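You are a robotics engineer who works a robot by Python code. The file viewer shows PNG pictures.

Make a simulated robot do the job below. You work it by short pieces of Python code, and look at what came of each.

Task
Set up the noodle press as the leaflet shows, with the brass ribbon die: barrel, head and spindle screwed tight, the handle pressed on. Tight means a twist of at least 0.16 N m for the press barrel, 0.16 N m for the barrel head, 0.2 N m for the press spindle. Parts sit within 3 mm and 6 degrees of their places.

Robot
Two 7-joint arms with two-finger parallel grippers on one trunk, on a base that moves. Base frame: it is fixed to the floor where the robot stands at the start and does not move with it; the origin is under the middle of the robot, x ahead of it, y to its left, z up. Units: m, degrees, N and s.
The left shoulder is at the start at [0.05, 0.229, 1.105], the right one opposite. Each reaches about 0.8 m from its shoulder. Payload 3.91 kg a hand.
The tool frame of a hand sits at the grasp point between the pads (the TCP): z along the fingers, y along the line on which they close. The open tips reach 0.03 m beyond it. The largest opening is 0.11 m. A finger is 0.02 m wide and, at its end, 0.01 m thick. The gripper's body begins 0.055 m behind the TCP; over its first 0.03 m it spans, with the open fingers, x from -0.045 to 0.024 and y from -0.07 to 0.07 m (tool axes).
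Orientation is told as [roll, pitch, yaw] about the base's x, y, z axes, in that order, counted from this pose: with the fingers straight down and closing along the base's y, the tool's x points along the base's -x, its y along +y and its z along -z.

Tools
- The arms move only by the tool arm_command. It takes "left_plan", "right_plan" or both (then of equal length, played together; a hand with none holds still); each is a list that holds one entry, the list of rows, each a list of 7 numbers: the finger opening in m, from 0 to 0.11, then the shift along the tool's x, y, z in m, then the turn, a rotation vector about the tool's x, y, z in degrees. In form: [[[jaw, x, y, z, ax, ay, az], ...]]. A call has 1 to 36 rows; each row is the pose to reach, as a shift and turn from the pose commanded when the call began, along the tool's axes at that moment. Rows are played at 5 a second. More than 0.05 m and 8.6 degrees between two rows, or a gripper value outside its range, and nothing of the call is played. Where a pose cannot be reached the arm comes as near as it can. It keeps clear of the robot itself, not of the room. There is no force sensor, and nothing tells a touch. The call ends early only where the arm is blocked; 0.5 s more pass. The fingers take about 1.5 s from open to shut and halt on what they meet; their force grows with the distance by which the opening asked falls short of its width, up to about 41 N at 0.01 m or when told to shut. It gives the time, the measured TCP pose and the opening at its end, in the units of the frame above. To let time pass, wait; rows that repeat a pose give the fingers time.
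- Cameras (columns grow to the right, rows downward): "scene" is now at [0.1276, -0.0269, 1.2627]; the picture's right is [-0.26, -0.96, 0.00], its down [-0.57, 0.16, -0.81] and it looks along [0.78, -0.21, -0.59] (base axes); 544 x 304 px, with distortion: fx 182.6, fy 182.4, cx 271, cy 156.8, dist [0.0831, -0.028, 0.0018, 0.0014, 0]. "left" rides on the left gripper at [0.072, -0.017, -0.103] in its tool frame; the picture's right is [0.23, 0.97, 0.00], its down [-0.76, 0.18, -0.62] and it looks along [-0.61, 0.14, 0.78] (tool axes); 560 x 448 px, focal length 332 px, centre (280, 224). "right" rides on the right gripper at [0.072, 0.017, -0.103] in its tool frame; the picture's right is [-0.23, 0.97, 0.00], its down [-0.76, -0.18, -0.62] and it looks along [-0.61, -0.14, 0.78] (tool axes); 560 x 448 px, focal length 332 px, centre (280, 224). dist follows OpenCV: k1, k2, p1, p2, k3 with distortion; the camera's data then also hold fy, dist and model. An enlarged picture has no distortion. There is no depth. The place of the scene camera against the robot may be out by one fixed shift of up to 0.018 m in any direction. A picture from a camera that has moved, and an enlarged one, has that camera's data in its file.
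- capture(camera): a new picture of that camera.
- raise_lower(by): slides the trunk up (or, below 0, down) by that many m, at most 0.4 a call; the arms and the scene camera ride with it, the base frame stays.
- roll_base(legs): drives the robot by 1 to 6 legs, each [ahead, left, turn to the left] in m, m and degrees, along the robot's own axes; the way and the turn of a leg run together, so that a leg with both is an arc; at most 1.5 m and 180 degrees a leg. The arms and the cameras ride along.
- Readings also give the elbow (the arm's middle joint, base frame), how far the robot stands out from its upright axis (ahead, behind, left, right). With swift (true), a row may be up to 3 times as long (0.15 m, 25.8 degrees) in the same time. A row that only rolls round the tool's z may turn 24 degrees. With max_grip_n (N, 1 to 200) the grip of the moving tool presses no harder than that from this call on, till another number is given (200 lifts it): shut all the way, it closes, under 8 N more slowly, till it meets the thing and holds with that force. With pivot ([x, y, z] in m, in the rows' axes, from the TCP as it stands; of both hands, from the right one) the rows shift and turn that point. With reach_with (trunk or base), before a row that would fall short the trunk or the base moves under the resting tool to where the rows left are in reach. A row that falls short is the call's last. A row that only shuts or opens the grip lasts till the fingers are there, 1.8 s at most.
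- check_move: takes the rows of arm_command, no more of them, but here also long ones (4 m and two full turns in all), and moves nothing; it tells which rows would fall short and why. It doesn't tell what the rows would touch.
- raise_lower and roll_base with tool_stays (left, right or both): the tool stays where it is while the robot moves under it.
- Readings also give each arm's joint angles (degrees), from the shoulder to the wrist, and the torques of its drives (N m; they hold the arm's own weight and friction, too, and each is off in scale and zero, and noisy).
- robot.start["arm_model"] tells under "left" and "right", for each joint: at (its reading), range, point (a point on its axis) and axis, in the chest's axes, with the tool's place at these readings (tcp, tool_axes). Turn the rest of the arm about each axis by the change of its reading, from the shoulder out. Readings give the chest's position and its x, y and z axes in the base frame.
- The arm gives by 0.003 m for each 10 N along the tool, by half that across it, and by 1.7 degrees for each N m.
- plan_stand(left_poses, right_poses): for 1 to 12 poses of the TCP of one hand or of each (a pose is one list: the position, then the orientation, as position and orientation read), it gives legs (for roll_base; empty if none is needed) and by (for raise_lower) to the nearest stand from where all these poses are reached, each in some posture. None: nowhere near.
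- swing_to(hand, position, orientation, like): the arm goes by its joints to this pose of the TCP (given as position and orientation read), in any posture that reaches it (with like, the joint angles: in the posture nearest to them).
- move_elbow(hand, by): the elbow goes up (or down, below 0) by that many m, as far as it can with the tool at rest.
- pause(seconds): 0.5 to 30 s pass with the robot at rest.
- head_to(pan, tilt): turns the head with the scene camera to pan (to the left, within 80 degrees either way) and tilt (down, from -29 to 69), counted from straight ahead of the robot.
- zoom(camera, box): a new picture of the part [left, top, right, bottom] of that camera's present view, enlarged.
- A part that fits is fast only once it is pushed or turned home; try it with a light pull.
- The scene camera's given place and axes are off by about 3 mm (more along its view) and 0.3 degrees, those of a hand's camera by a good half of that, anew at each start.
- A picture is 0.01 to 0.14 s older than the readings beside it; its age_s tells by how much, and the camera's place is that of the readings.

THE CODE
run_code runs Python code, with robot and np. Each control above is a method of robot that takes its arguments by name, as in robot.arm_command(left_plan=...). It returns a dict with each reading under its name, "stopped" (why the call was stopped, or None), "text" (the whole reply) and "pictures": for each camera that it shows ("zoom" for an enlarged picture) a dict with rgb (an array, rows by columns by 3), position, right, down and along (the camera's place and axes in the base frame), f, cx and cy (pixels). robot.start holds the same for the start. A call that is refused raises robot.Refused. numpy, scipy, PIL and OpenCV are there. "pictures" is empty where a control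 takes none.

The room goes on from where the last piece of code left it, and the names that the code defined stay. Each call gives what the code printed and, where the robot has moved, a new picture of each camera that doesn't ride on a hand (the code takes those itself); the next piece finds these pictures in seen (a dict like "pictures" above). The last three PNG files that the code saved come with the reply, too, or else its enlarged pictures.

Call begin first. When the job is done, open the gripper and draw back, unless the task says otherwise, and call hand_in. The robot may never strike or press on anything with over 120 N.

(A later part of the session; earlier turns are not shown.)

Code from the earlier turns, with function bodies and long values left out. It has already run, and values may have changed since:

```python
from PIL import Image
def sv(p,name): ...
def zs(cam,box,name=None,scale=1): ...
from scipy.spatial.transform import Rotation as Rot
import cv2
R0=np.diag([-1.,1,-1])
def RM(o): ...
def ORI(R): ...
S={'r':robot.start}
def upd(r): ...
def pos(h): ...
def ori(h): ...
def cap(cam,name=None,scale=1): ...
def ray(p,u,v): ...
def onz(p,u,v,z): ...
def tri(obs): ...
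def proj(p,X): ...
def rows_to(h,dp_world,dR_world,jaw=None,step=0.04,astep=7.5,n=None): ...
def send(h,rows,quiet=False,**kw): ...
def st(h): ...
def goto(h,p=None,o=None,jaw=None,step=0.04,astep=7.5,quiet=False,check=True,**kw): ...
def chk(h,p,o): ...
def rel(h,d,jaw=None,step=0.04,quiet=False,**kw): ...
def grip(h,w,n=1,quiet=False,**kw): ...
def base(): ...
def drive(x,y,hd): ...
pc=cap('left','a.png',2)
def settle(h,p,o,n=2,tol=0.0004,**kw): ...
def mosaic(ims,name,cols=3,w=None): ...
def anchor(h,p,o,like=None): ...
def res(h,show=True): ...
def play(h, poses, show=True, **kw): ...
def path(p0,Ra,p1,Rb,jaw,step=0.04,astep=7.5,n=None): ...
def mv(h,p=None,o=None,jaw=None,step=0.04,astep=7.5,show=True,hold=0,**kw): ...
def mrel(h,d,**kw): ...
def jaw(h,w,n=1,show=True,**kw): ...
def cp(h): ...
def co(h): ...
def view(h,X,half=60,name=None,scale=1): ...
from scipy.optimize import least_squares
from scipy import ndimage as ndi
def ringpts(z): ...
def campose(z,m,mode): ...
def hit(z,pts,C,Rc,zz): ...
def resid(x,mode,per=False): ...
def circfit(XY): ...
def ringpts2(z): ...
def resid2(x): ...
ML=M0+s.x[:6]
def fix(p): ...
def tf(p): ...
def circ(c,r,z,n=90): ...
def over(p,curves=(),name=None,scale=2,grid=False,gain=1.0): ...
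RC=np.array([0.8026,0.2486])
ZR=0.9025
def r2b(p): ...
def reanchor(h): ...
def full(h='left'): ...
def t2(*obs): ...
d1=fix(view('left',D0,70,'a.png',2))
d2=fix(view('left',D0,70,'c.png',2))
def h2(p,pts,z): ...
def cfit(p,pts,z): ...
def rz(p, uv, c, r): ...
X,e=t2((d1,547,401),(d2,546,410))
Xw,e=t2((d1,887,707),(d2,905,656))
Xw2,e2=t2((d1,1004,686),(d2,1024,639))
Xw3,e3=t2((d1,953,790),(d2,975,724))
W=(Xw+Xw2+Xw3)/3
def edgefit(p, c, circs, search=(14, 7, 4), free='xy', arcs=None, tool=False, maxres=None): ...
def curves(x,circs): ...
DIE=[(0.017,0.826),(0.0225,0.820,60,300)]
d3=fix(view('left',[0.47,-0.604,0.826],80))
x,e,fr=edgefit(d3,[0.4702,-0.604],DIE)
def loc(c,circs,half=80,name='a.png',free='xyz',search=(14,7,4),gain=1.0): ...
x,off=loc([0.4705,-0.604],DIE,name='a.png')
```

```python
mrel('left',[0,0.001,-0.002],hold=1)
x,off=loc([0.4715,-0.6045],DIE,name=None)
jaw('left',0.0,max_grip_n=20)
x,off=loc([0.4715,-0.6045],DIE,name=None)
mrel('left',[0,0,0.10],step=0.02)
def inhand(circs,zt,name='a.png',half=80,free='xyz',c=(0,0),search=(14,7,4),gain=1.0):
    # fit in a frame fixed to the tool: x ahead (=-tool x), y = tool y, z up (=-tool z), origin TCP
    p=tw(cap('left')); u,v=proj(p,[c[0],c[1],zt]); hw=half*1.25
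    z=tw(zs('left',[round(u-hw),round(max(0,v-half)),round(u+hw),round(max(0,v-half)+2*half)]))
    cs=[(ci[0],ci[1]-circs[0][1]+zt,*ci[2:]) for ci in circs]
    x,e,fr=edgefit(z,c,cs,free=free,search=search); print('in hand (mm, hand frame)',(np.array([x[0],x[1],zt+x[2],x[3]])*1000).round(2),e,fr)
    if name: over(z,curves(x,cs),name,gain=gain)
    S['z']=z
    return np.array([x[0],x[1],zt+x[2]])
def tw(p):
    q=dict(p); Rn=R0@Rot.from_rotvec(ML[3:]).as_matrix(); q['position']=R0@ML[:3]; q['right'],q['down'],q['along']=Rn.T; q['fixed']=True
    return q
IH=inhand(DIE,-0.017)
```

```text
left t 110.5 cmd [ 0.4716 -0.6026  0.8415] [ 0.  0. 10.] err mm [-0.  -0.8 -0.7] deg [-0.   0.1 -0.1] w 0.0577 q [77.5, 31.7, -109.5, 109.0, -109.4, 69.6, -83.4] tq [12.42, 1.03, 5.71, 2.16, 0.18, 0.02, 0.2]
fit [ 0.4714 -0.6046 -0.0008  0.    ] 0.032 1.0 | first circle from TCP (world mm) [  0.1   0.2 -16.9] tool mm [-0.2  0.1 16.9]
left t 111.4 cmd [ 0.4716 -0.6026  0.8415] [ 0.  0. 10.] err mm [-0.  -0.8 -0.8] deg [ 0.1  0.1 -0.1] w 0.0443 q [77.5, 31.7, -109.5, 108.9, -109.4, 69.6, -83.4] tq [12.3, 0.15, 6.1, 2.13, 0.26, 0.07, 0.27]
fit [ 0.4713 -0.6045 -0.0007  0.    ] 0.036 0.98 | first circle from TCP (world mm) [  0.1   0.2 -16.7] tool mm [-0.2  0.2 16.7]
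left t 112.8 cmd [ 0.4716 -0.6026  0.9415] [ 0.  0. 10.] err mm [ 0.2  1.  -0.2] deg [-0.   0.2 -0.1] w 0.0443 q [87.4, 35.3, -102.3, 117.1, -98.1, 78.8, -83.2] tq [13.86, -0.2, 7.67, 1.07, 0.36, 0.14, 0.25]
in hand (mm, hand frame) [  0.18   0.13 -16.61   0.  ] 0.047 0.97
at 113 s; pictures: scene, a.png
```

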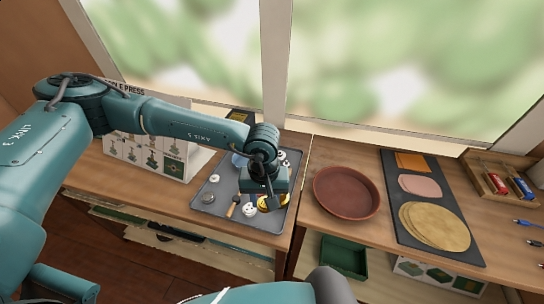

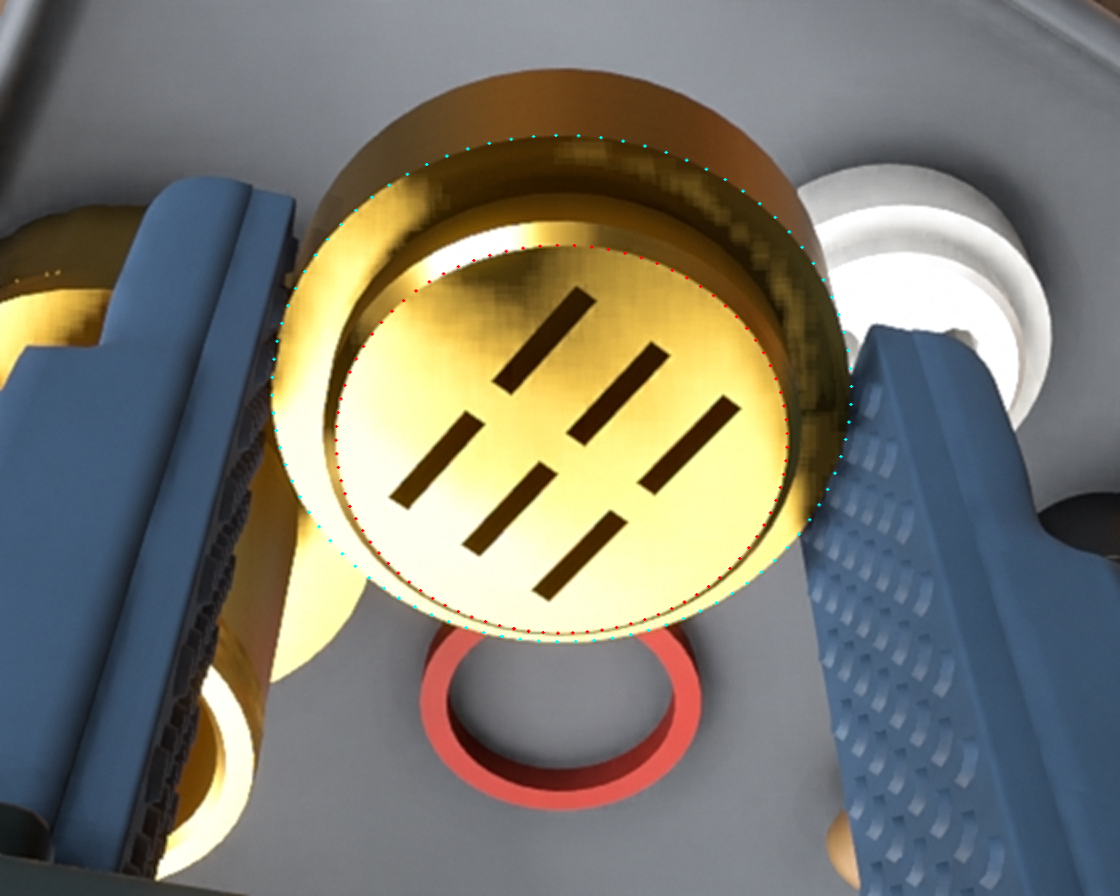

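```python
z=S['z']; print('bottom',rz(z,(560,69),IH,0.0225))
sl=h2(z,[(587,293),(399,503),(733,401),(541,594)],IH[2]); dv=sl[1]-sl[0]+sl[3]-sl[2]; SLOT=np.degrees(np.arctan2(dv[1],dv[0])); print('slot angle in hand',SLOT)
def carry(z=1.08,yaw=None):
    mv('left',[*cp('left')[:2],max(z,cp('left')[2])],show=False)
    mv('left',r2b([0.335,0.20,z]),None if yaw is None else [0,0,yaw],show=False)
def to_stand(x=0.20,y=0.10):
    drive(x-0.035,y,-5.1); drive(x,y,base()[2]); reanchor('left'); upd(robot.head_to(pan=15,tilt=40)); print('chest',S['r']['chest position'])
def to_tray(x=0.10,y=-0.68):
    b=base(); drive(b[0]-0.035,b[1],-5.1); drive(x-0.02,y,-5.1); drive(x,y,base()[2]); reanchor('left'); upd(robot.head_to(pan=15,tilt=45)); print('chest',S['r']['chest position'])
carry(); to_stand()
p=cap('scene','a.png',2)
u,v=proj(p,[0.745,-0.05,0.975]); print(u,v)
zs('scene',[round(u-30),round(v-18),round(u+30),round(v+18)],'b.png',2);
```

```text
bottom [-0.0353, -0.1558]
slot angle in hand -25.830588870320575
base [ 0.1711  0.0657 -4.7   ] None t 122.5 out [0.379, 0.295, 0.539, 0.581]
base [ 0.1952  0.0977 -4.6   ] None t 123.8 out [0.379, 0.295, 0.54, 0.581]
left t 124.5 cmd [0.5448 0.2708 1.0812] [0.  0.  9.5] err mm [ 0.  -0.7 -0.3] deg [ 0.1  0.2 -0. ] w 0.0443 q [105.6, 57.8, -93.1, 130.9, -76.9, 92.4, -92.9] tq [10.08, -0.54, 6.46, -0.39, 0.19, -0.06, 0.27]
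chest [0.1994, 0.0978, 1.2076]
352.4683914664702 172.88931645443384
at 126 s; pictures: scene, a.png, b.png
```

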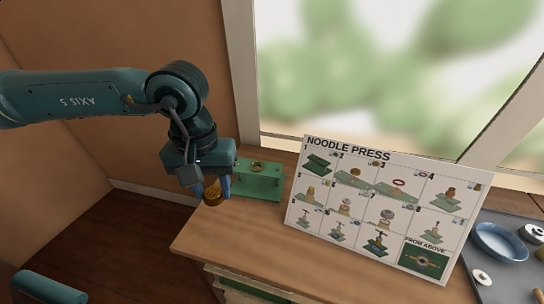

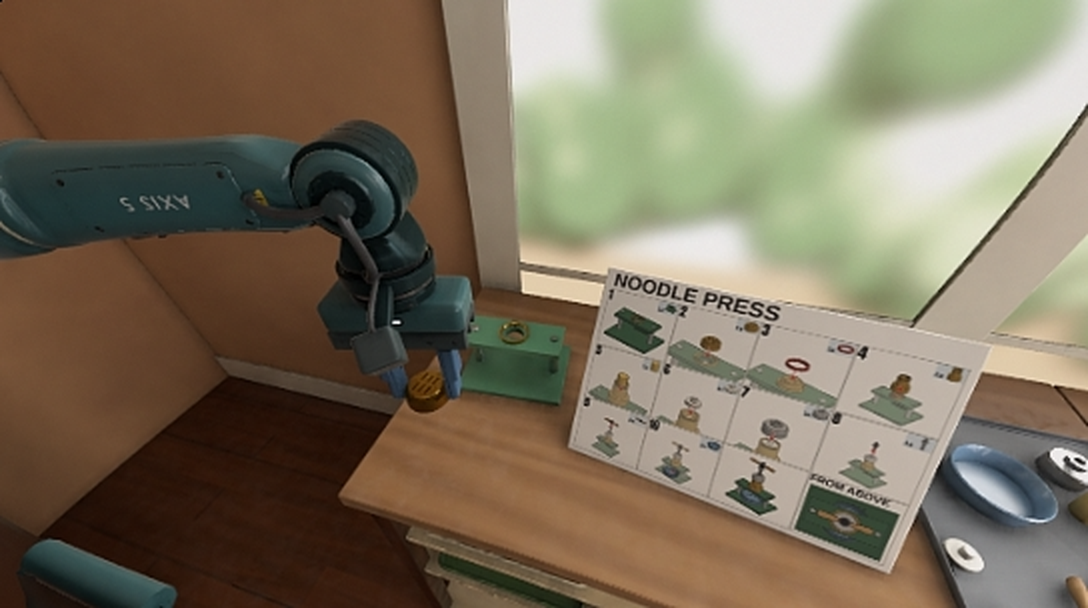

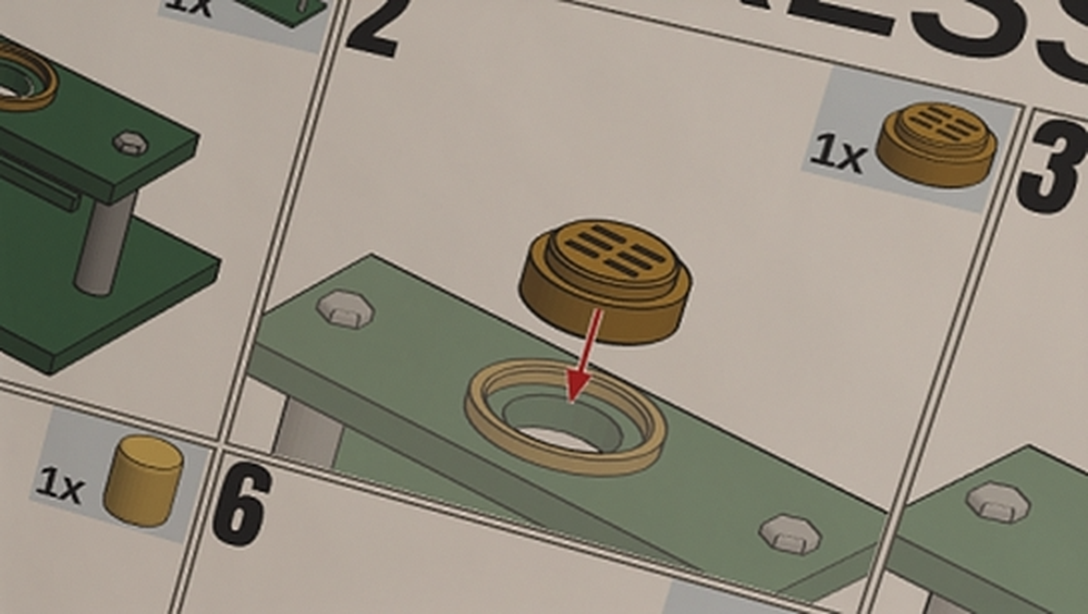

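```python
q=fix(pc); B=h2(q,[(319,207),(733,308),(812,128),(376,0)],0.8965); print(B); 
SY=np.degrees(np.arctan2(*(B[1]-B[0])[1::-1]))-90; print('stand yaw',SY, np.degrees(np.arctan2(*(B[2]-B[3])[1::-1]))-90)
YD=90+SY-SLOT
mv('left',[*RC,1.03],[0,0,YD],hold=2)
RG=[(0.028,ZR,30,330)]
x,off=loc(RC,[(0.028,ZR)],half=70,name='a.png')
mv('left',[*RC,0.96],step=0.02,hold=2)
x,off=loc(RC,[(0.028,ZR,-100,100)],half=80,name='b.png',free='xy')
```

```text
[[0.8382 0.1573 0.8965]
 [0.8417 0.3378 0.8965]
 [0.7654 0.338  0.8965]
 [0.7621 0.1758 0.8965]]
stand yaw -1.1157942199662898 -1.1358773042061188
left t 129.2 cmd [0.8026 0.2486 1.03  ] [  0.    0.  114.7] err mm [ 0.1 -0.6  0.8] deg [-0.   0.3 -0.1] w 0.0001 q [96.6, 27.1, -100.2, 62.7, -81.3, 86.6, -26.0] tq [17.48, 0.79, 6.29, 0.03, 0.2, 0.0, 0.3]
fit [0.804  0.2485 0.0011 0.    ] 0.014 1.0 | first circle from TCP (world mm) [  -0.     1.4 -127.4] tool mm [ -0.8  -0.9 127.4]
left t 130.4 cmd [0.8026 0.2486 0.96  ] [  0.    0.  114.7] err mm [-0.9  1.  -0.5] deg [ 0.1  0.4 -0.1] w 0.0001 q [89.9, 26.8, -101.8, 62.1, -84.4, 79.7, -26.1] tq [17.56, 0.65, 6.39, 0.58, 0.25, -0.02, 0.3]
fit [0.8024 0.2484 0.     0.    ] 0.059 0.99 | first circle from TCP (world mm) [  0.9   0.3 -58. ] tool mm [ 0.4 -1.1 58. ]
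at 130 s; pictures: scene, a.png, b.png
```

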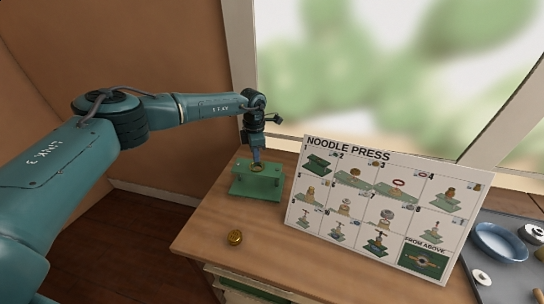

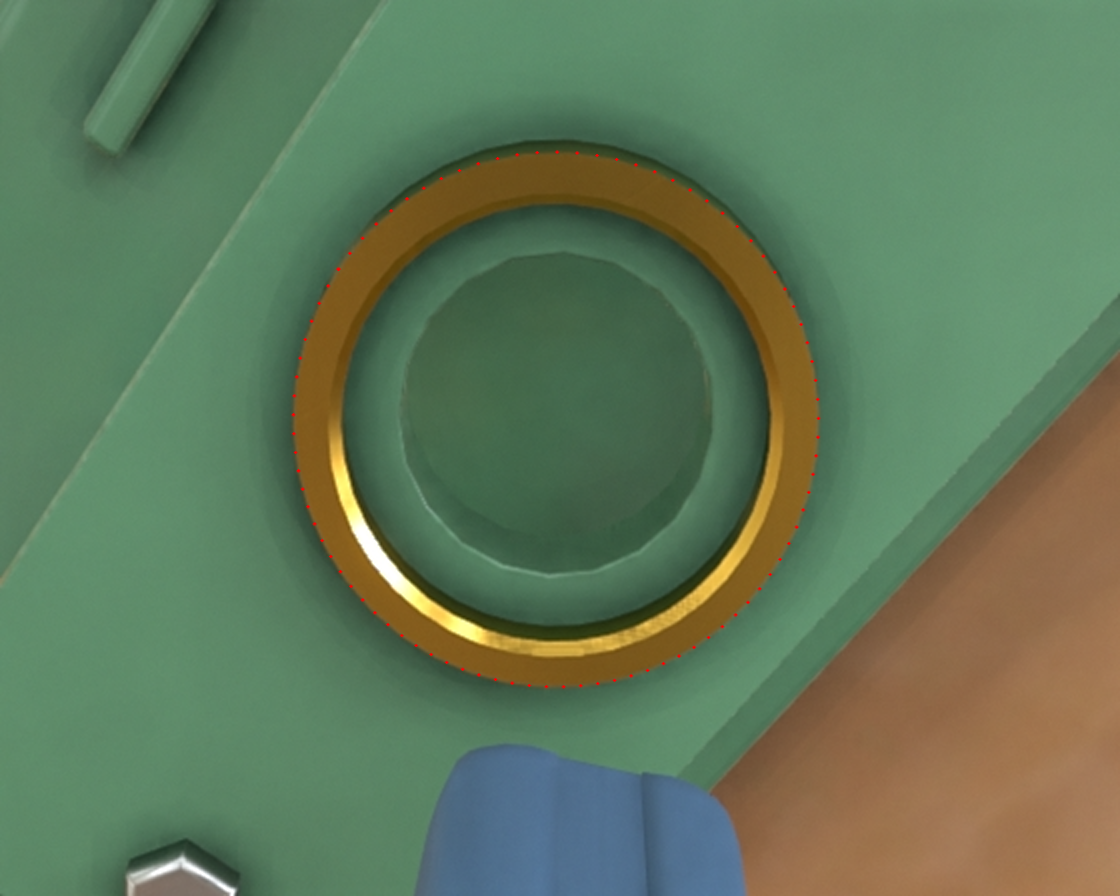

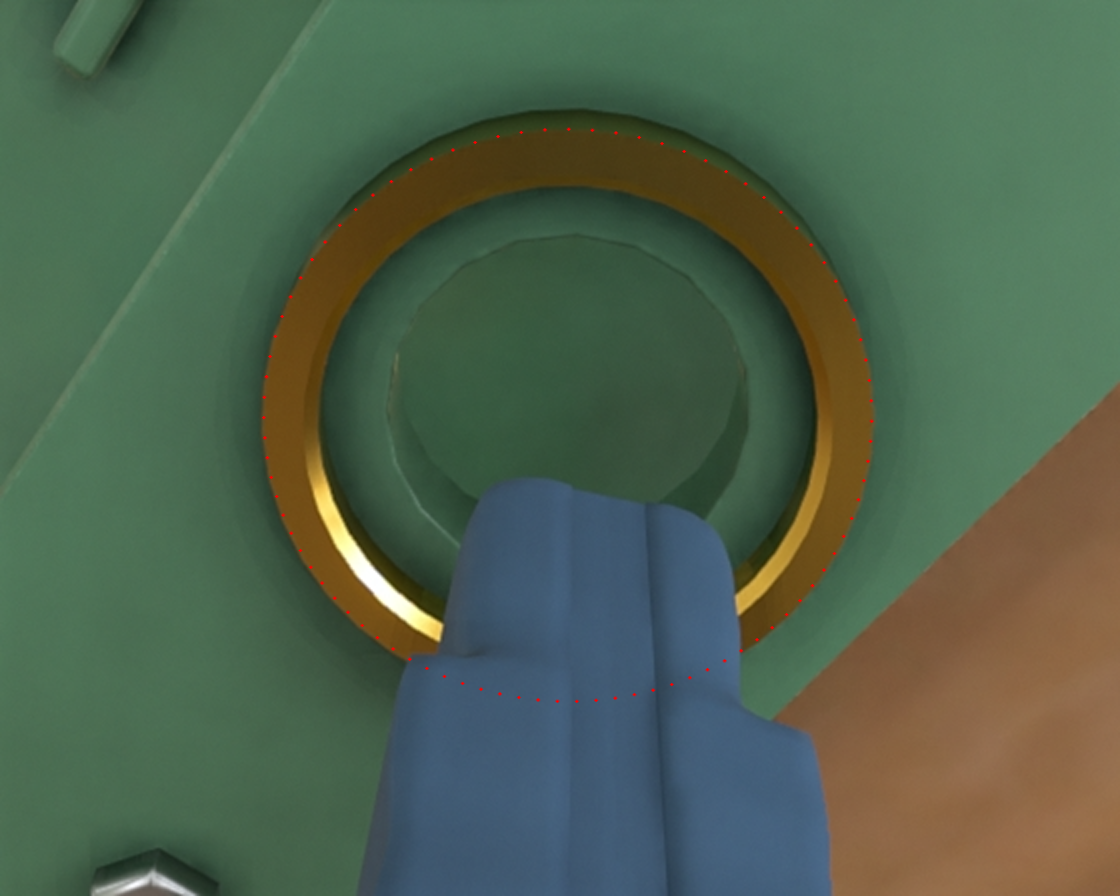

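```python
im=Image.fromarray(np.asarray(p['rgb']).astype(np.uint8)).crop((184,165,244,215)).resize((960,800),Image.BICUBIC); im.save('a.png')
mv('left',[*RC,1.02],jaw=0.07,show=False)
mv('left',[0.56,0.27,1.0],[0,0,0],hold=1)
D0=onz(seen['scene'],235,235,0.82); print(D0)
f1=fix(view('left',D0,80,'b.png',2)); over(fix(f1['full']),[],'c.png');
```

```text
left t 135.3 cmd [0.56 0.27 1.  ] [ 0.  0. -0.] err mm [-0.3  2.7  1.7] deg [-0.1 -0.1  0.2] w 0.07 q [98.3, 57.2, -101.7, 129.2, -89.4, 83.4, -103.9] tq [10.56, 0.26, 6.24, 0.99, 0.17, -0.02, 0.18]
[0.5772 0.2695 0.82  ]
at 135 s; pictures: scene, a.png, b.png, c.png
```

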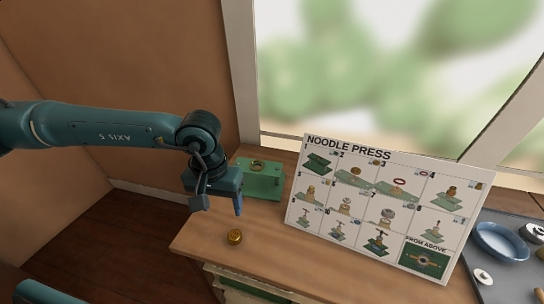

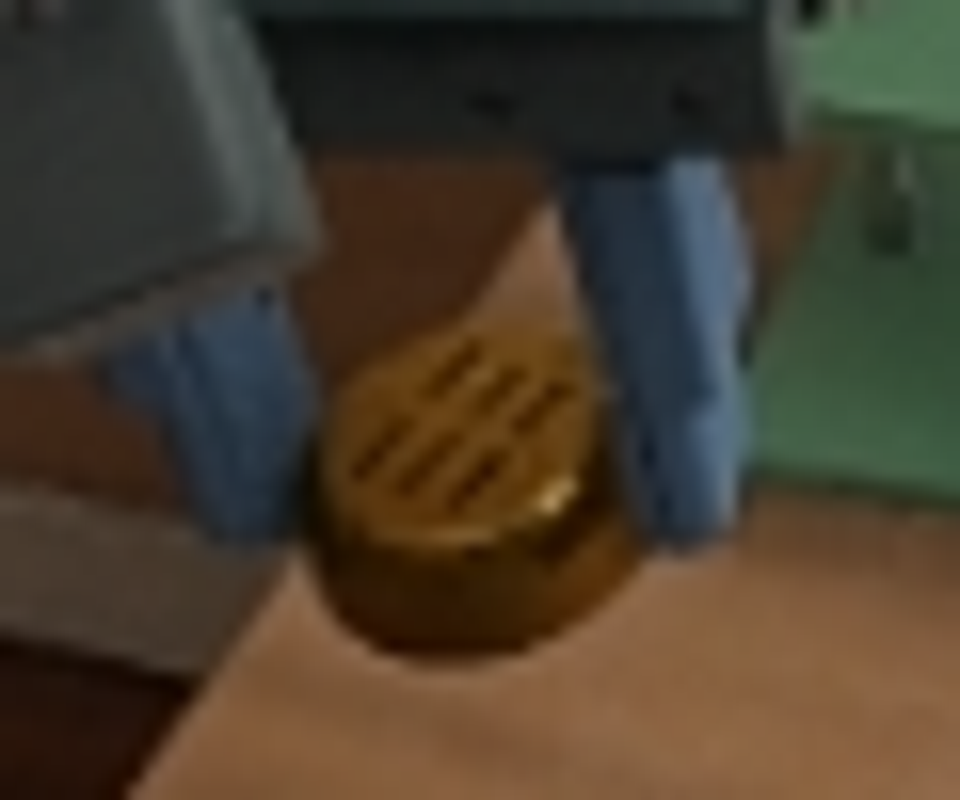

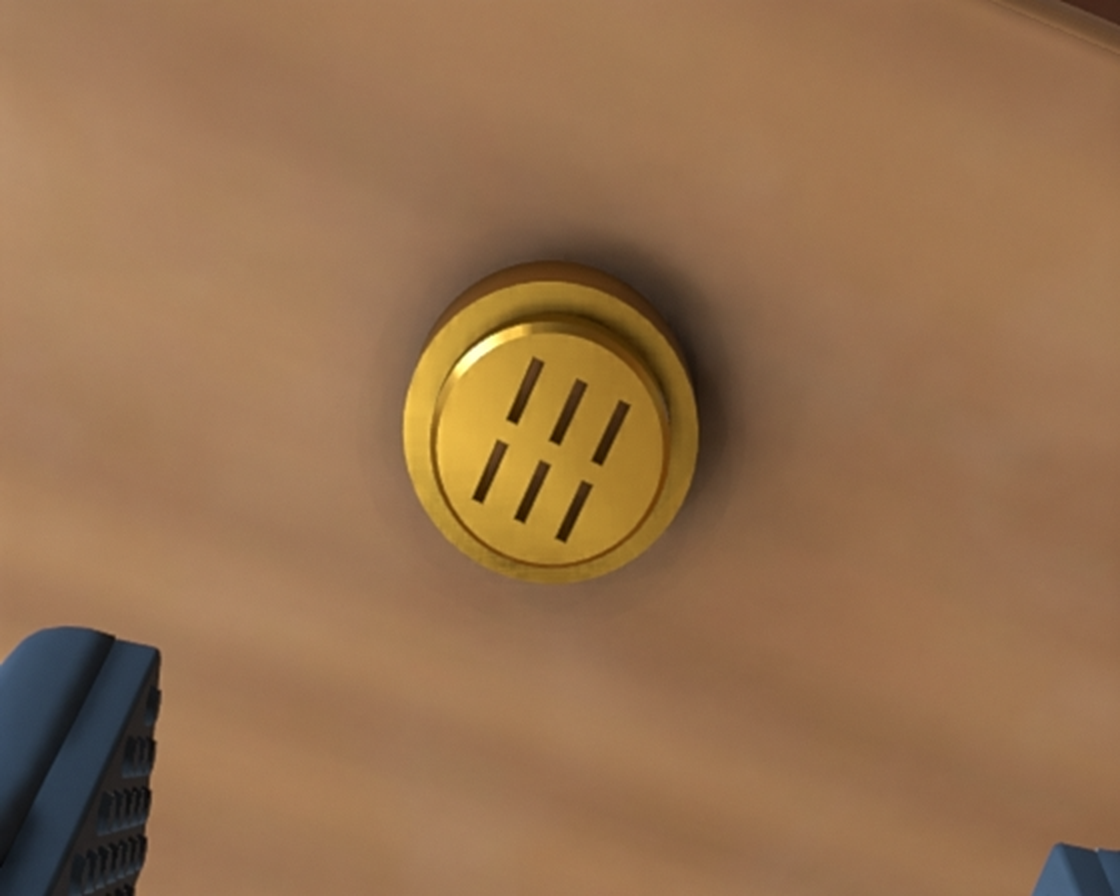

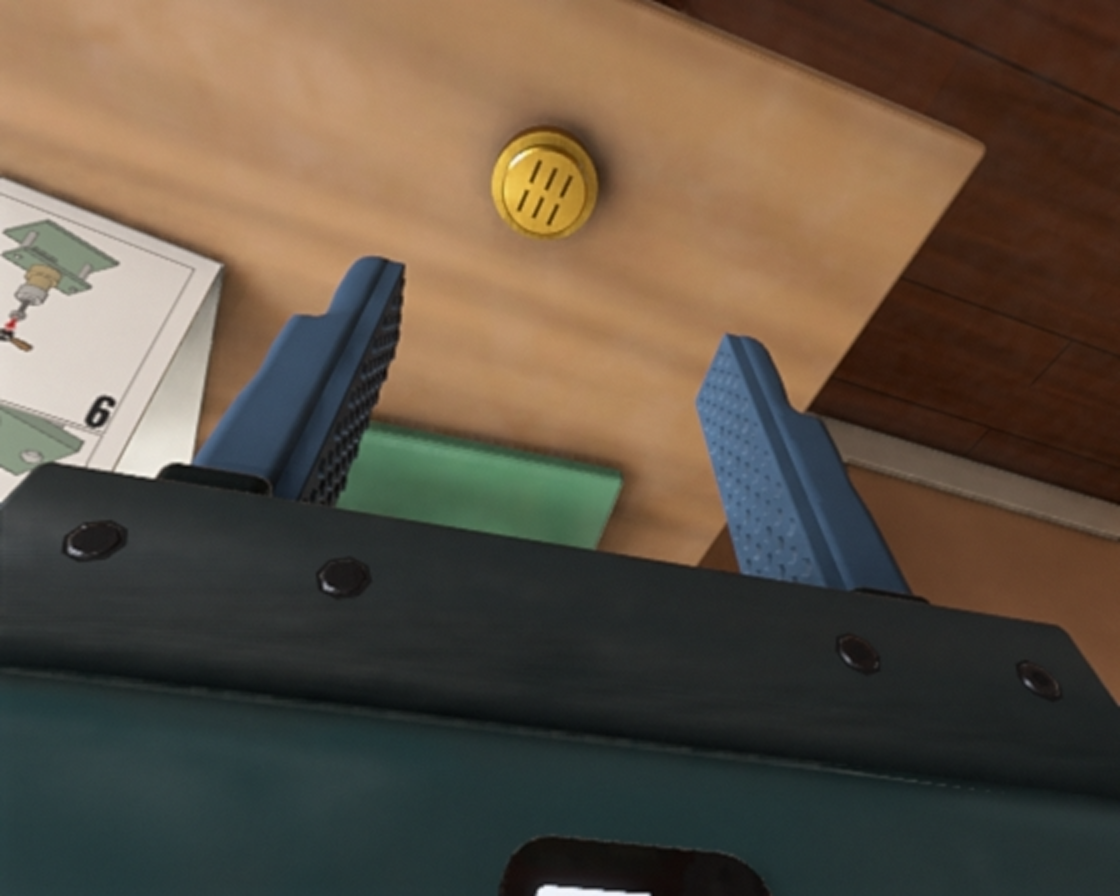

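```python
DIE0=[(0.017,0.822),(0.0225,0.816,60,300)]
x,e,fr=edgefit(f1,onz(f1,551/2,449/2,0.822),DIE0,free='xyz'); print(x,e,fr)
sl=h2(f1,[(538,359),(478,500),(626,402),(561,540)],0.822+x[2]); dv=sl[1]-sl[0]+sl[3]-sl[2]; print('slot',np.degrees(np.arctan2(dv[1],dv[0])))
mv('left',[x[0],x[1],0.875],[0,0,0],jaw=0.06,hold=2)
x,off=loc(x,DIE0,name=None)
mrel('left',[off[0],off[1],off[2]+0.0167],step=0.01,hold=2)
x,off=loc(x,DIE0,name=None)
jaw('left',0.0,max_grip_n=20)
mrel('left',[0,0,0.004],hold=1)
IH=inhand(DIE,-0.017,name=None)
upd(robot.pause(seconds=12)); IH=inhand(DIE,IH[2],name=None); print(S['r']['left_width'])
reanchor('left'); IH=inhand(DIE,IH[2],name=None)
mrel('left',[0.004,0,0],hold=1); IH=inhand(DIE,IH[2],name='a.png')
```

```text
[ 0.5789  0.2678 -0.0009  0.    ] 0.013 0.99
slot -12.075491759174996
left t 136.6 cmd [0.5789 0.2678 0.875 ] [0. 0. 0.] err mm [1.5 2.1 1.2] deg [-0.1  0.2  0. ] w 0.0601 q [84.2, 51.7, -110.4, 118.6, -105.7, 70.1, -105.1] tq [11.71, 1.09, 6.51, 1.64, 0.24, 0.11, 0.36]
fit [0.5741 0.2675 0.0082 0.    ] 0.175 0.53 | first circle from TCP (world mm) [ -5.3  -2.7 -48.3] tool mm [ 5.2 -2.6 48.3]
left t 137.9 cmd [0.5736 0.2651 0.8434] [0. 0. 0.] err mm [-0.6  1.9 -0.3] deg [-0.1  0.1  0. ] w 0.0601 q [79.8, 49.6, -112.0, 116.5, -110.4, 67.0, -103.1] tq [12.27, 1.03, 6.18, 2.3, 0.21, 0.15, 0.28]
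fit [0.573  0.266  0.0064 0.    ] 0.043 0.65 | first circle from TCP (world mm) [ -0.8   1.  -16.2] tool mm [ 0.8  1.  16.2]
left t 139.1 cmd [0.5736 0.2651 0.8434] [0. 0. 0.] err mm [-0.5  1.9 -0.1] deg [-0.1  0.1  0. ] w 0.0438 q [79.8, 49.6, -111.9, 116.5, -110.4, 67.1, -103.1] tq [11.48, 0.71, 5.41, 2.11, 0.26, 0.12, 0.29]
left t 139.8 cmd [0.5736 0.2651 0.8474] [0. 0. 0.] err mm [0.7 1.  0.3] deg [-0.2  0.1  0. ] w 0.0353 q [80.2, 49.8, -111.7, 116.9, -110.0, 67.4, -103.1] tq [10.88, 0.86, 6.19, 2.12, 0.19, 0.21, 0.24]
in hand (mm, hand frame) [  2.4   -0.15 -23.04   0.  ] 0.196 0.51
in hand (mm, hand frame) [ -0.93  -0.95 -19.53   0.  ] 0.067 0.59
0.0355
left t 152.4 cmd [0.5743 0.2661 0.8477] [0. 0. 0.] err mm [ 1.3  1.1 -0.8] deg [-0.1  0.2  0. ] w 0.0355 q [80.2, 49.8, -111.7, 116.8, -109.8, 67.5, -103.3] tq [12.12, 0.71, 6.53, 2.14, 0.34, 0.02, 0.2]
in hand (mm, hand frame) [ -1.8   -0.79 -17.48   0.  ] 0.208 0.47
left t 153.1 cmd [0.5783 0.2661 0.8477] [0. 0. 0.] err mm [ 0.8  0.3 -0.6] deg [-0.1  0.2  0. ] w 0.0355 q [80.3, 49.6, -111.5, 116.0, -109.4, 67.5, -103.9] tq [12.5, 1.05, 6.2, 1.94, 0.36, 0.17, 0.26]
in hand (mm, hand frame) [  2.46  -0.2  -23.13   0.  ] 0.181 0.51
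at 153 s; pictures: scene, a.png
```

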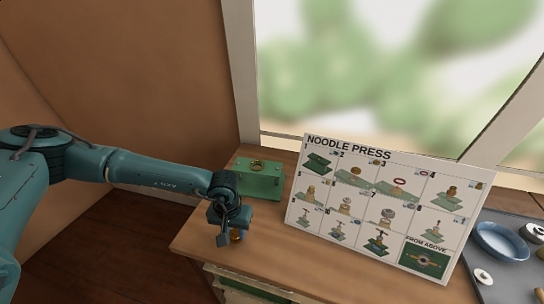

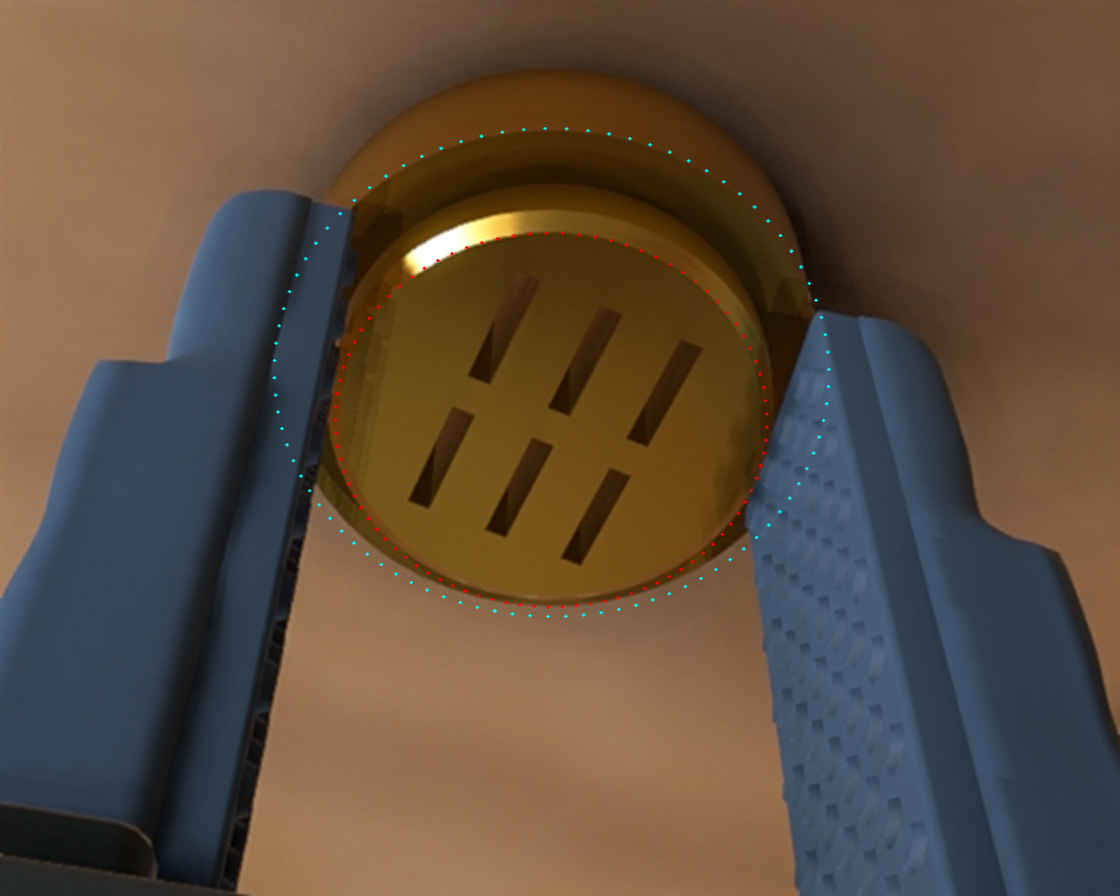

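```python
mrel('left',[-0.004,0,-0.0005],show=False); jaw('left',0.06); mrel('left',[0,0,0.025],hold=2)
def mfit(p,c,circs,free='xyz',rng=0.003):
    best=None
    for dx in (0,-rng,rng):
        for dy in (0,-rng,rng):
            try:
                x,e,fr=edgefit(p,[c[0]+dx,c[1]+dy],circs,free='xy',search=(14,8))
                cs=[(ci[0],ci[1],*ci[2:]) for ci in circs]
                x,e,fr=edgefit(p,x,cs,free=free,search=(8,5,4))
            except Exception as ex: continue
            if best is None or (fr-e)>(best[2]-best[1]): best=(x,e,fr)
            if fr>0.93 and e<0.06: return best
    return best
def loc(c,circs,half=80,name='a.png',free='xyz',gain=1.0,rng=0.003,need=0.8):
    z=fix(view('left',[c[0],c[1],circs[0][1]],half)); S['z']=z
    x,e,fr=mfit(z,c,circs,free,rng)
    off=np.array([x[0],x[1],circs[0][1]+x[2]])-z['toolP']
    print('fit',x.round(4),e,fr,'| first circle from TCP (world mm)',(off*1000).round(1),'hand mm',(R0@z['toolR'].T@off*1000).round(1))
    if name or fr<need: over(z,curves(x,circs),name or 'bad.png',gain=gain)
    assert fr>=need,'poor fit'
    return x,off
def inhand(circs,zt,name='a.png',half=80,free='xyz',c=(0,0),gain=1.0,rng=0.002,need=0.75):
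    p=tw(cap('left')); u,v=proj(p,[c[0],c[1],zt]); hw=half*1.25
    z=tw(zs('left',[round(u-hw),round(max(0,v-half)),round(u+hw),round(max(0,v-half)+2*half)])); S['z']=z
    cs=[(ci[0],ci[1]-circs[0][1]+zt,*ci[2:]) for ci in circs]
    x,e,fr=mfit(z,c,cs,free,rng); print('in hand (mm)',(np.array([x[0],x[1],zt+x[2],x[3]])*1000).round(2),e,fr,'w',S['r']['left_width'])
    if name or fr<need: over(z,curves(x,cs),name or 'bad.png',gain=gain)
    assert fr>=need,'poor fit'
    return np.array([x[0],x[1],zt+x[2]])
DIE0=[(0.017,0.821),(0.0225,0.815,60,300)]
x,off=loc([0.577,0.267],DIE0,name='a.png')
```

```text
left t 154.4 cmd [0.5743 0.2661 0.8472] [0. 0. 0.] err mm [1.6 0.  1.8] deg [-0.1  0.1  0. ] w 0.0603 q [80.3, 49.7, -111.5, 116.6, -109.7, 67.6, -103.4] tq [11.0, 1.47, 5.86, 2.29, 0.24, 0.09, 0.25]
left t 155.1 cmd [0.5743 0.2661 0.8722] [0. 0. 0.] err mm [-0.3  1.2  0.6] deg [-0.2  0.1  0. ] w 0.0603 q [82.9, 51.7, -110.1, 119.8, -107.3, 70.2, -103.6] tq [10.94, 1.08, 5.79, 2.19, 0.35, 0.07, 0.27]
fit [ 0.579   0.2653 -0.0015  0.    ] 0.054 0.77 | first circle from TCP (world mm) [  7.   -2.1 -53.2] hand mm [  7.1  -2.  -53.2]
Traceback (most recent call last):
  File "code32", line 31, in <module>
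    x,off=loc([0.577,0.267],DIE0,name='a.png')
          ~~~^^^^^^^^^^^^^^^^^^^^^^^^^^^^^^^^^
  File "code32", line 20, in loc
    assert fr>=need,'poor fit'
           ^^^^^^^^
AssertionError: poor fit
at 155 s; pictures: scene, a.png
```

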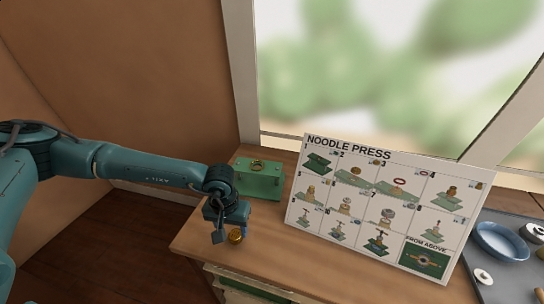

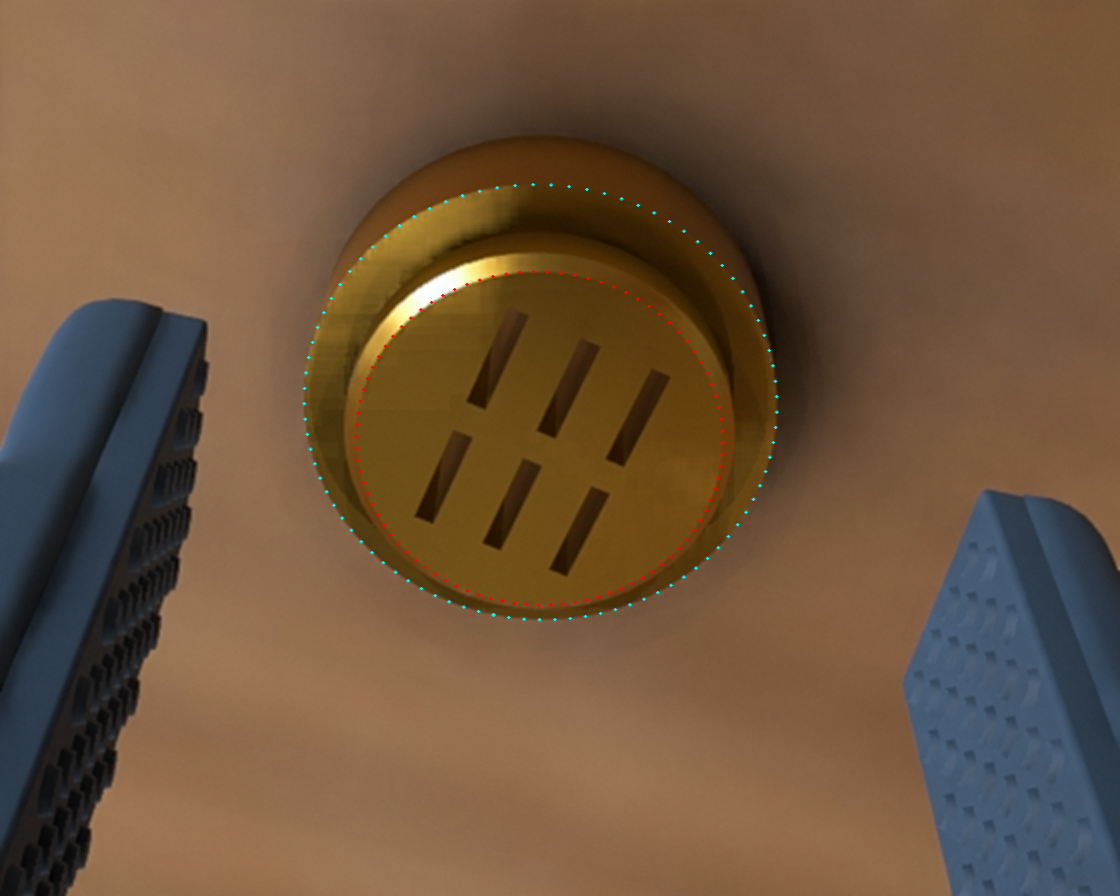

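```python
DIE0=[(0.017,0.8205,-80,80),(0.0225,0.8145)]
DIEH=[(0.017,0.826,-70,70),(0.0225,0.820,-70,70),(0.0225,0.820,130,230)]
mrel('left',[0.006,-0.002,0],show=False); mrel('left',[0,0,-0.035],step=0.01,hold=2)
x,off=loc([0.579,0.2655],DIE0,name=None,need=0.7)
mrel('left',[off[0],off[1],off[2]+0.0167],step=0.01,hold=2)
x,off=loc(x,DIE0,name=None,need=0.7)
jaw('left',0.0,max_grip_n=20)
mrel('left',[0,0,0.004],hold=1)
IH=inhand(DIEH,-0.017,name=None,need=0.6)
upd(robot.pause(seconds=12)); IH=inhand(DIEH,IH[2],name=None,need=0.6)
reanchor('left'); IH=inhand(DIEH,IH[2],name=None,need=0.6)
mrel('left',[0.004,0,0],hold=1); IH=inhand(DIEH,IH[2],name='a.png',need=0.6)
```

```text
left t 156.9 cmd [0.5803 0.2641 0.8372] [0. 0. 0.] err mm [ 0.3  1.3 -0.7] deg [-0.1  0.2  0. ] w 0.0603 q [78.6, 48.7, -111.2, 114.3, -110.4, 66.7, -104.2] tq [11.63, 1.55, 5.94, 2.51, 0.13, 0.07, 0.26]
fit [ 0.5786  0.2642 -0.0008  0.    ] 0.025 0.97 | first circle from TCP (world mm) [ -0.9   1.1 -16.9] hand mm [ -0.8   1.2 -16.9]
left t 157.6 cmd [0.5794 0.2652 0.837 ] [0. 0. 0.] err mm [-0.4  0.4 -0.5] deg [-0.1  0.1  0. ] w 0.0603 q [78.5, 48.9, -111.3, 114.6, -110.6, 66.7, -104.1] tq [10.97, 1.37, 5.63, 2.16, 0.22, 0.1, 0.25]
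fit [ 0.5796  0.2657 -0.0014  0.    ] 0.012 0.97 | first circle from TCP (world mm) [  0.5   0.4 -16.9] hand mm [  0.5   0.4 -16.9]
left t 158.8 cmd [0.5794 0.2652 0.837 ] [0. 0. 0.] err mm [-0.4  0.5 -0.5] deg [-0.2  0.1  0. ] w 0.0442 q [78.5, 48.9, -111.3, 114.6, -110.6, 66.7, -104.1] tq [11.55, 1.41, 6.07, 2.42, 0.25, 0.04, 0.26]
left t 159.6 cmd [0.5794 0.2652 0.841 ] [0. 0. 0.] err mm [ 0.9  1.8 -0.4] deg [-0.1  0.2  0. ] w 0.0437 q [78.9, 49.2, -111.0, 115.0, -110.1, 67.1, -104.3] tq [12.36, 1.32, 6.65, 2.99, 0.26, 0.13, 0.34]
in hand (mm) [  0.55   0.18 -16.82   0.  ] 0.001 0.97 w 0.0437
in hand (mm) [  0.55   0.18 -16.82   0.  ] 0.002 0.97 w 0.0437
left t 172.2 cmd [0.5801 0.267  0.8408] [0. 0. 0.] err mm [-0.1  0.5 -0.5] deg [-0.2  0.1  0. ] w 0.0437 q [78.9, 49.3, -111.0, 114.8, -110.1, 67.0, -104.6] tq [11.56, 1.24, 6.69, 2.09, 0.31, -0.05, 0.24]
in hand (mm) [  0.55   0.18 -16.83   0.  ] 0.003 0.96 w 0.0437
left t 172.9 cmd [0.5841 0.267  0.8408] [0. 0. 0.] err mm [-0.6  0.2 -0.7] deg [-0.1  0.1  0. ] w 0.0437 q [78.9, 49.1, -110.9, 114.0, -109.7, 66.9, -105.1] tq [12.78, 1.45, 6.75, 2.43, 0.37, 0.08, 0.26]
in hand (mm) [  0.55   0.18 -16.82   0.  ] 0.003 0.97 w 0.0437
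at 173 s; pictures: scene, a.png
```

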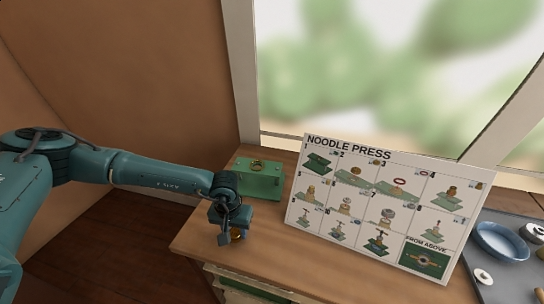

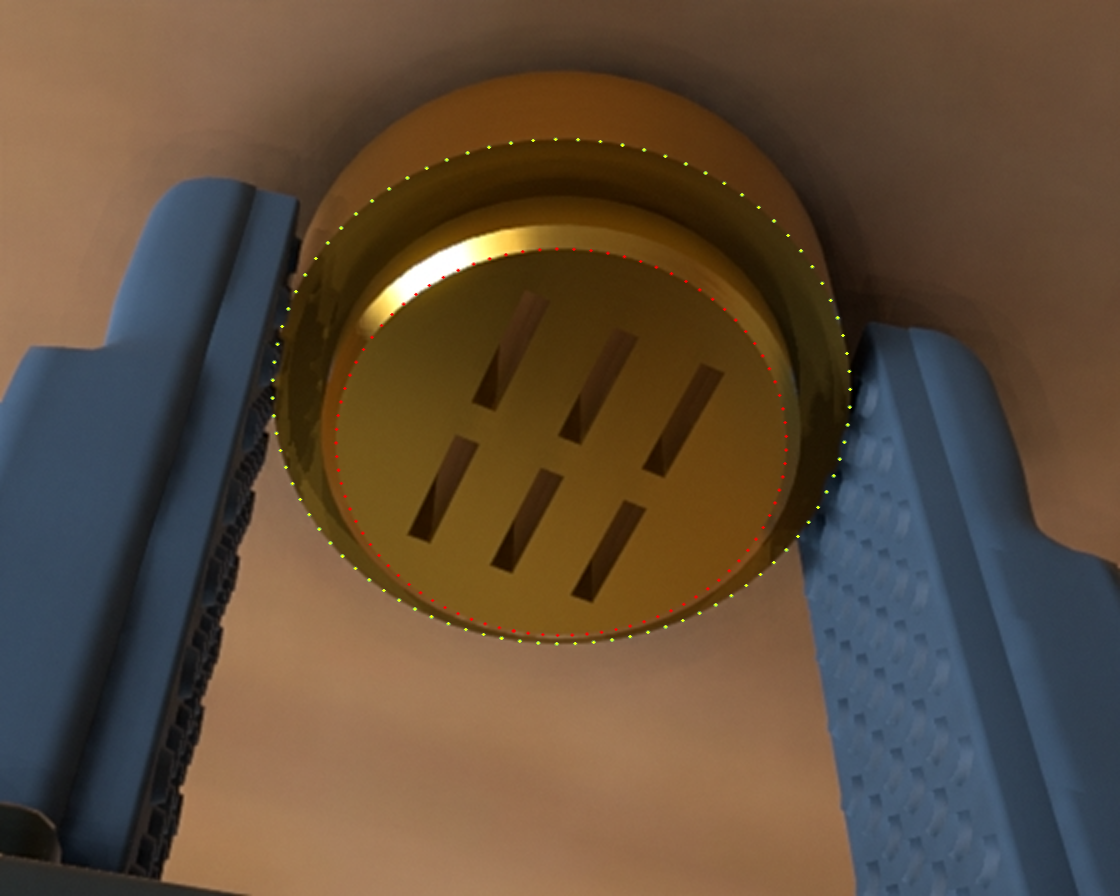

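```python
mrel('left',[0,0,0.011],hold=1)
b=base(); drive(b[0]-0.02,b[1]+0.05,b[2]); IH=inhand(DIEH,IH[2],name=None,need=0.6); st('left')
drive(b[0],b[1],b[2]); IH=inhand(DIEH,IH[2],name=None,need=0.6); st('left')
reanchor('left'); upd(robot.head_to(pan=15,tilt=40)); IH=inhand(DIEH,IH[2],name=None,need=0.6)
mv('left',cp('left')+[0.06,0.02,0],[0,0,30]); IH=inhand(DIEH,IH[2],name='a.png',need=0.6)
```

```text
left t 173.6 cmd [0.5841 0.267  0.8518] [0. 0. 0.] err mm [ 0.7 -0.4 -0.5] deg [-0.2  0.2  0. ] w 0.0437 q [80.2, 49.6, -110.1, 115.3, -108.5, 68.3, -105.1] tq [12.69, 1.26, 6.77, 2.2, 0.29, 0.13, 0.26]
base [ 0.1801  0.1451 -4.4   ] None t 175.0 out [0.417, 0.295, 0.52, 0.58]
in hand (mm) [  0.59   0.17 -16.87   0.  ] 0.004 0.98 w 0.0437
left t 175.0 p [0.5633, 0.318, 0.8517] o [-0.1, 0.2, 0.0] w 0.0437 q [80.2, 49.6, -110.2, 115.3, -108.5, 68.3, -105.1] tq [12.2, 1.26, 6.64, 2.18, 0.24, 0.01, 0.26]
base [ 0.1923  0.1006 -4.4   ] None t 176.4 out [0.417, 0.295, 0.52, 0.581]
in hand (mm) [  0.6    0.18 -16.9    0.  ] 0.0 0.99 w 0.0437
left t 176.4 p [0.5809, 0.27, 0.8513] o [-0.1, 0.1, 0.1] w 0.0437 q [80.2, 49.6, -110.1, 115.3, -108.5, 68.3, -105.1] tq [12.02, 0.79, 6.17, 2.19, 0.23, 0.2, 0.26]
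left t 177.1 cmd [0.5809 0.27   0.8513] [0.  0.  0.1] err mm [ 0.5  0.8 -1.2] deg [-0.1  0.2  0. ] w 0.0437 q [78.8, 50.1, -108.5, 115.1, -108.9, 69.1, -105.8] tq [12.66, 1.05, 6.44, 2.5, 0.23, -0.02, 0.34]
in hand (mm) [  0.6    0.18 -16.89   0.  ] 0.005 0.99 w 0.0437
left t 179.3 cmd [0.6409 0.29   0.8513] [ 0.  0. 30.] err mm [-0.2 -0.2  1.2] deg [-0.1  0.1  0.1] w 0.0437 q [77.6, 48.9, -103.6, 102.7, -103.6, 69.7, -88.3] tq [13.69, 1.72, 7.04, 1.9, 0.14, -0.04, 0.3]
in hand (mm) [  0.58   0.17 -16.85   0.  ] 0.003 0.99 w 0.0437
at 179 s; pictures: scene, a.png
```

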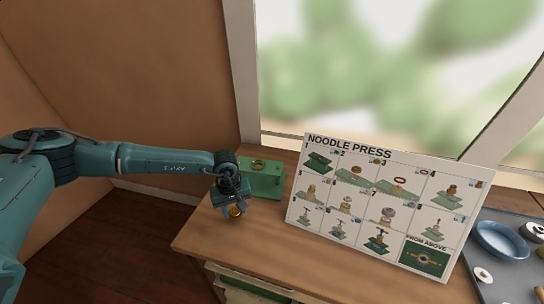

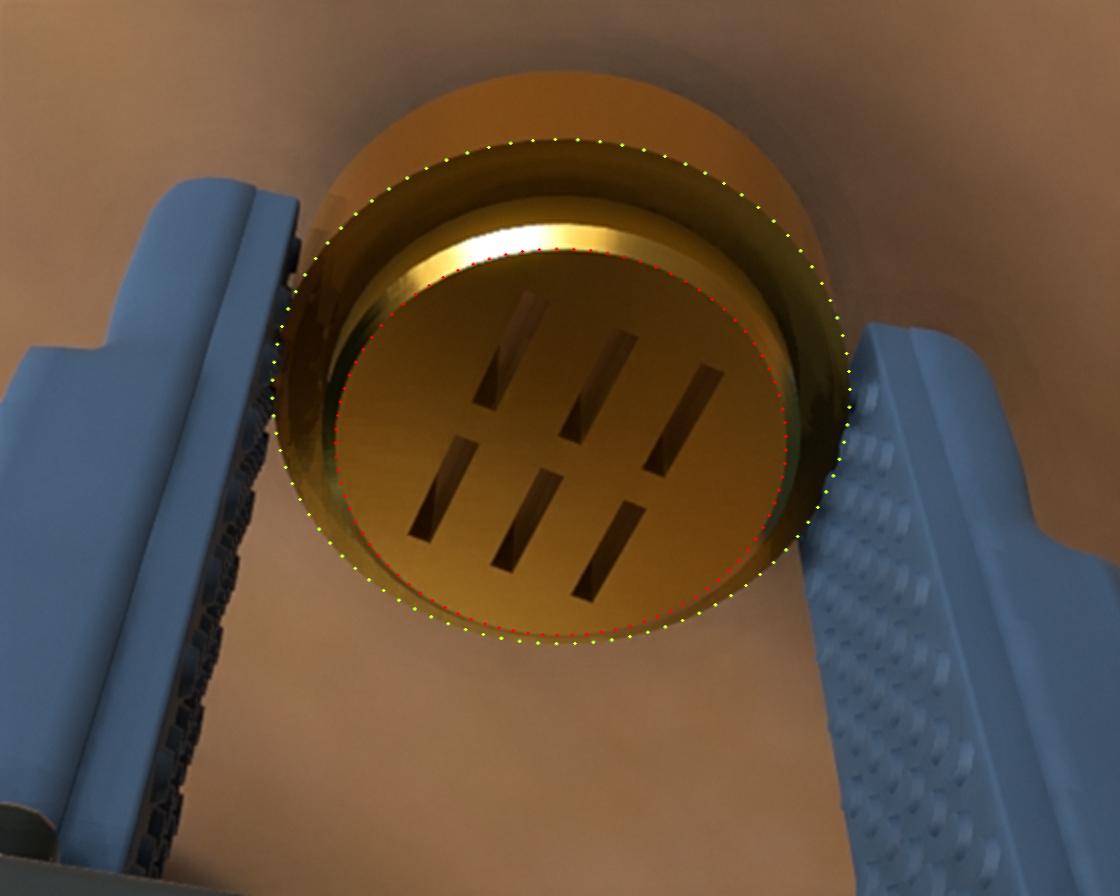

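```python
jaw('left',0.0,n=2,max_grip_n=35); IH=inhand(DIEH,IH[2],name=None,need=0.6)
z=S['z']; sl=h2(z,[(538,294),(419,540),(712,368),(582,600)],IH[2]); dv=sl[1]-sl[0]+sl[3]-sl[2]; SLOT=np.degrees(np.arctan2(dv[1],dv[0])); YD=90+SY-SLOT; print(SLOT,YD)
def W(): return S['r']['left_width']
def held(w,tol=0.003): assert abs(W()-w)<tol,('lost?',W())
mv('left',None,[0,0,YD],astep=5,show=False); held(0.0435)
mv('left',[0.66,0.27,0.96],step=0.015,show=False); held(0.0435)
mv('left',[*RC,0.975],step=0.015,hold=2); held(0.0435)
IH=inhand(DIEH,IH[2],name=None,need=0.6)
x,off=loc(RC,[(0.028,ZR,-95,95)],half=80,name='b.png',free='xy')
```

```text
left t 179.8 cmd [0.6409 0.29   0.8513] [ 0.  0. 30.] err mm [-0.4 -0.1  1.5] deg [-0.1 -0.   0. ] w 0.0436 q [77.7, 48.9, -103.6, 102.8, -103.6, 69.7, -88.2] tq [13.8, 1.49, 7.25, 1.58, 0.21, 0.07, 0.27]
in hand (mm) [  0.58   0.17 -16.85   0.  ] 0.002 0.98 w 0.0436
-10.93423370365752 99.81843948369124
left t 187.6 cmd [0.8026 0.2486 0.975 ] [ 0.   0.  99.8] err mm [ 0.6 -0.9 -1.3] deg [-0.2  0.2 -0.1] w 0.0432 q [86.3, 26.3, -90.4, 60.5, -91.6, 86.5, -41.7] tq [19.17, 0.61, 6.79, 1.29, 0.14, -0.03, 0.3]
in hand (mm) [  0.6    0.16 -16.91   0.  ] 0.001 0.99 w 0.0432
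fit [0.8031 0.2488 0.     0.    ] 0.024 1.0 | first circle from TCP (world mm) [  0.1   1.8 -72. ] hand mm [  2.   -0.5 -72. ]
at 188 s; pictures: scene, b.png
```

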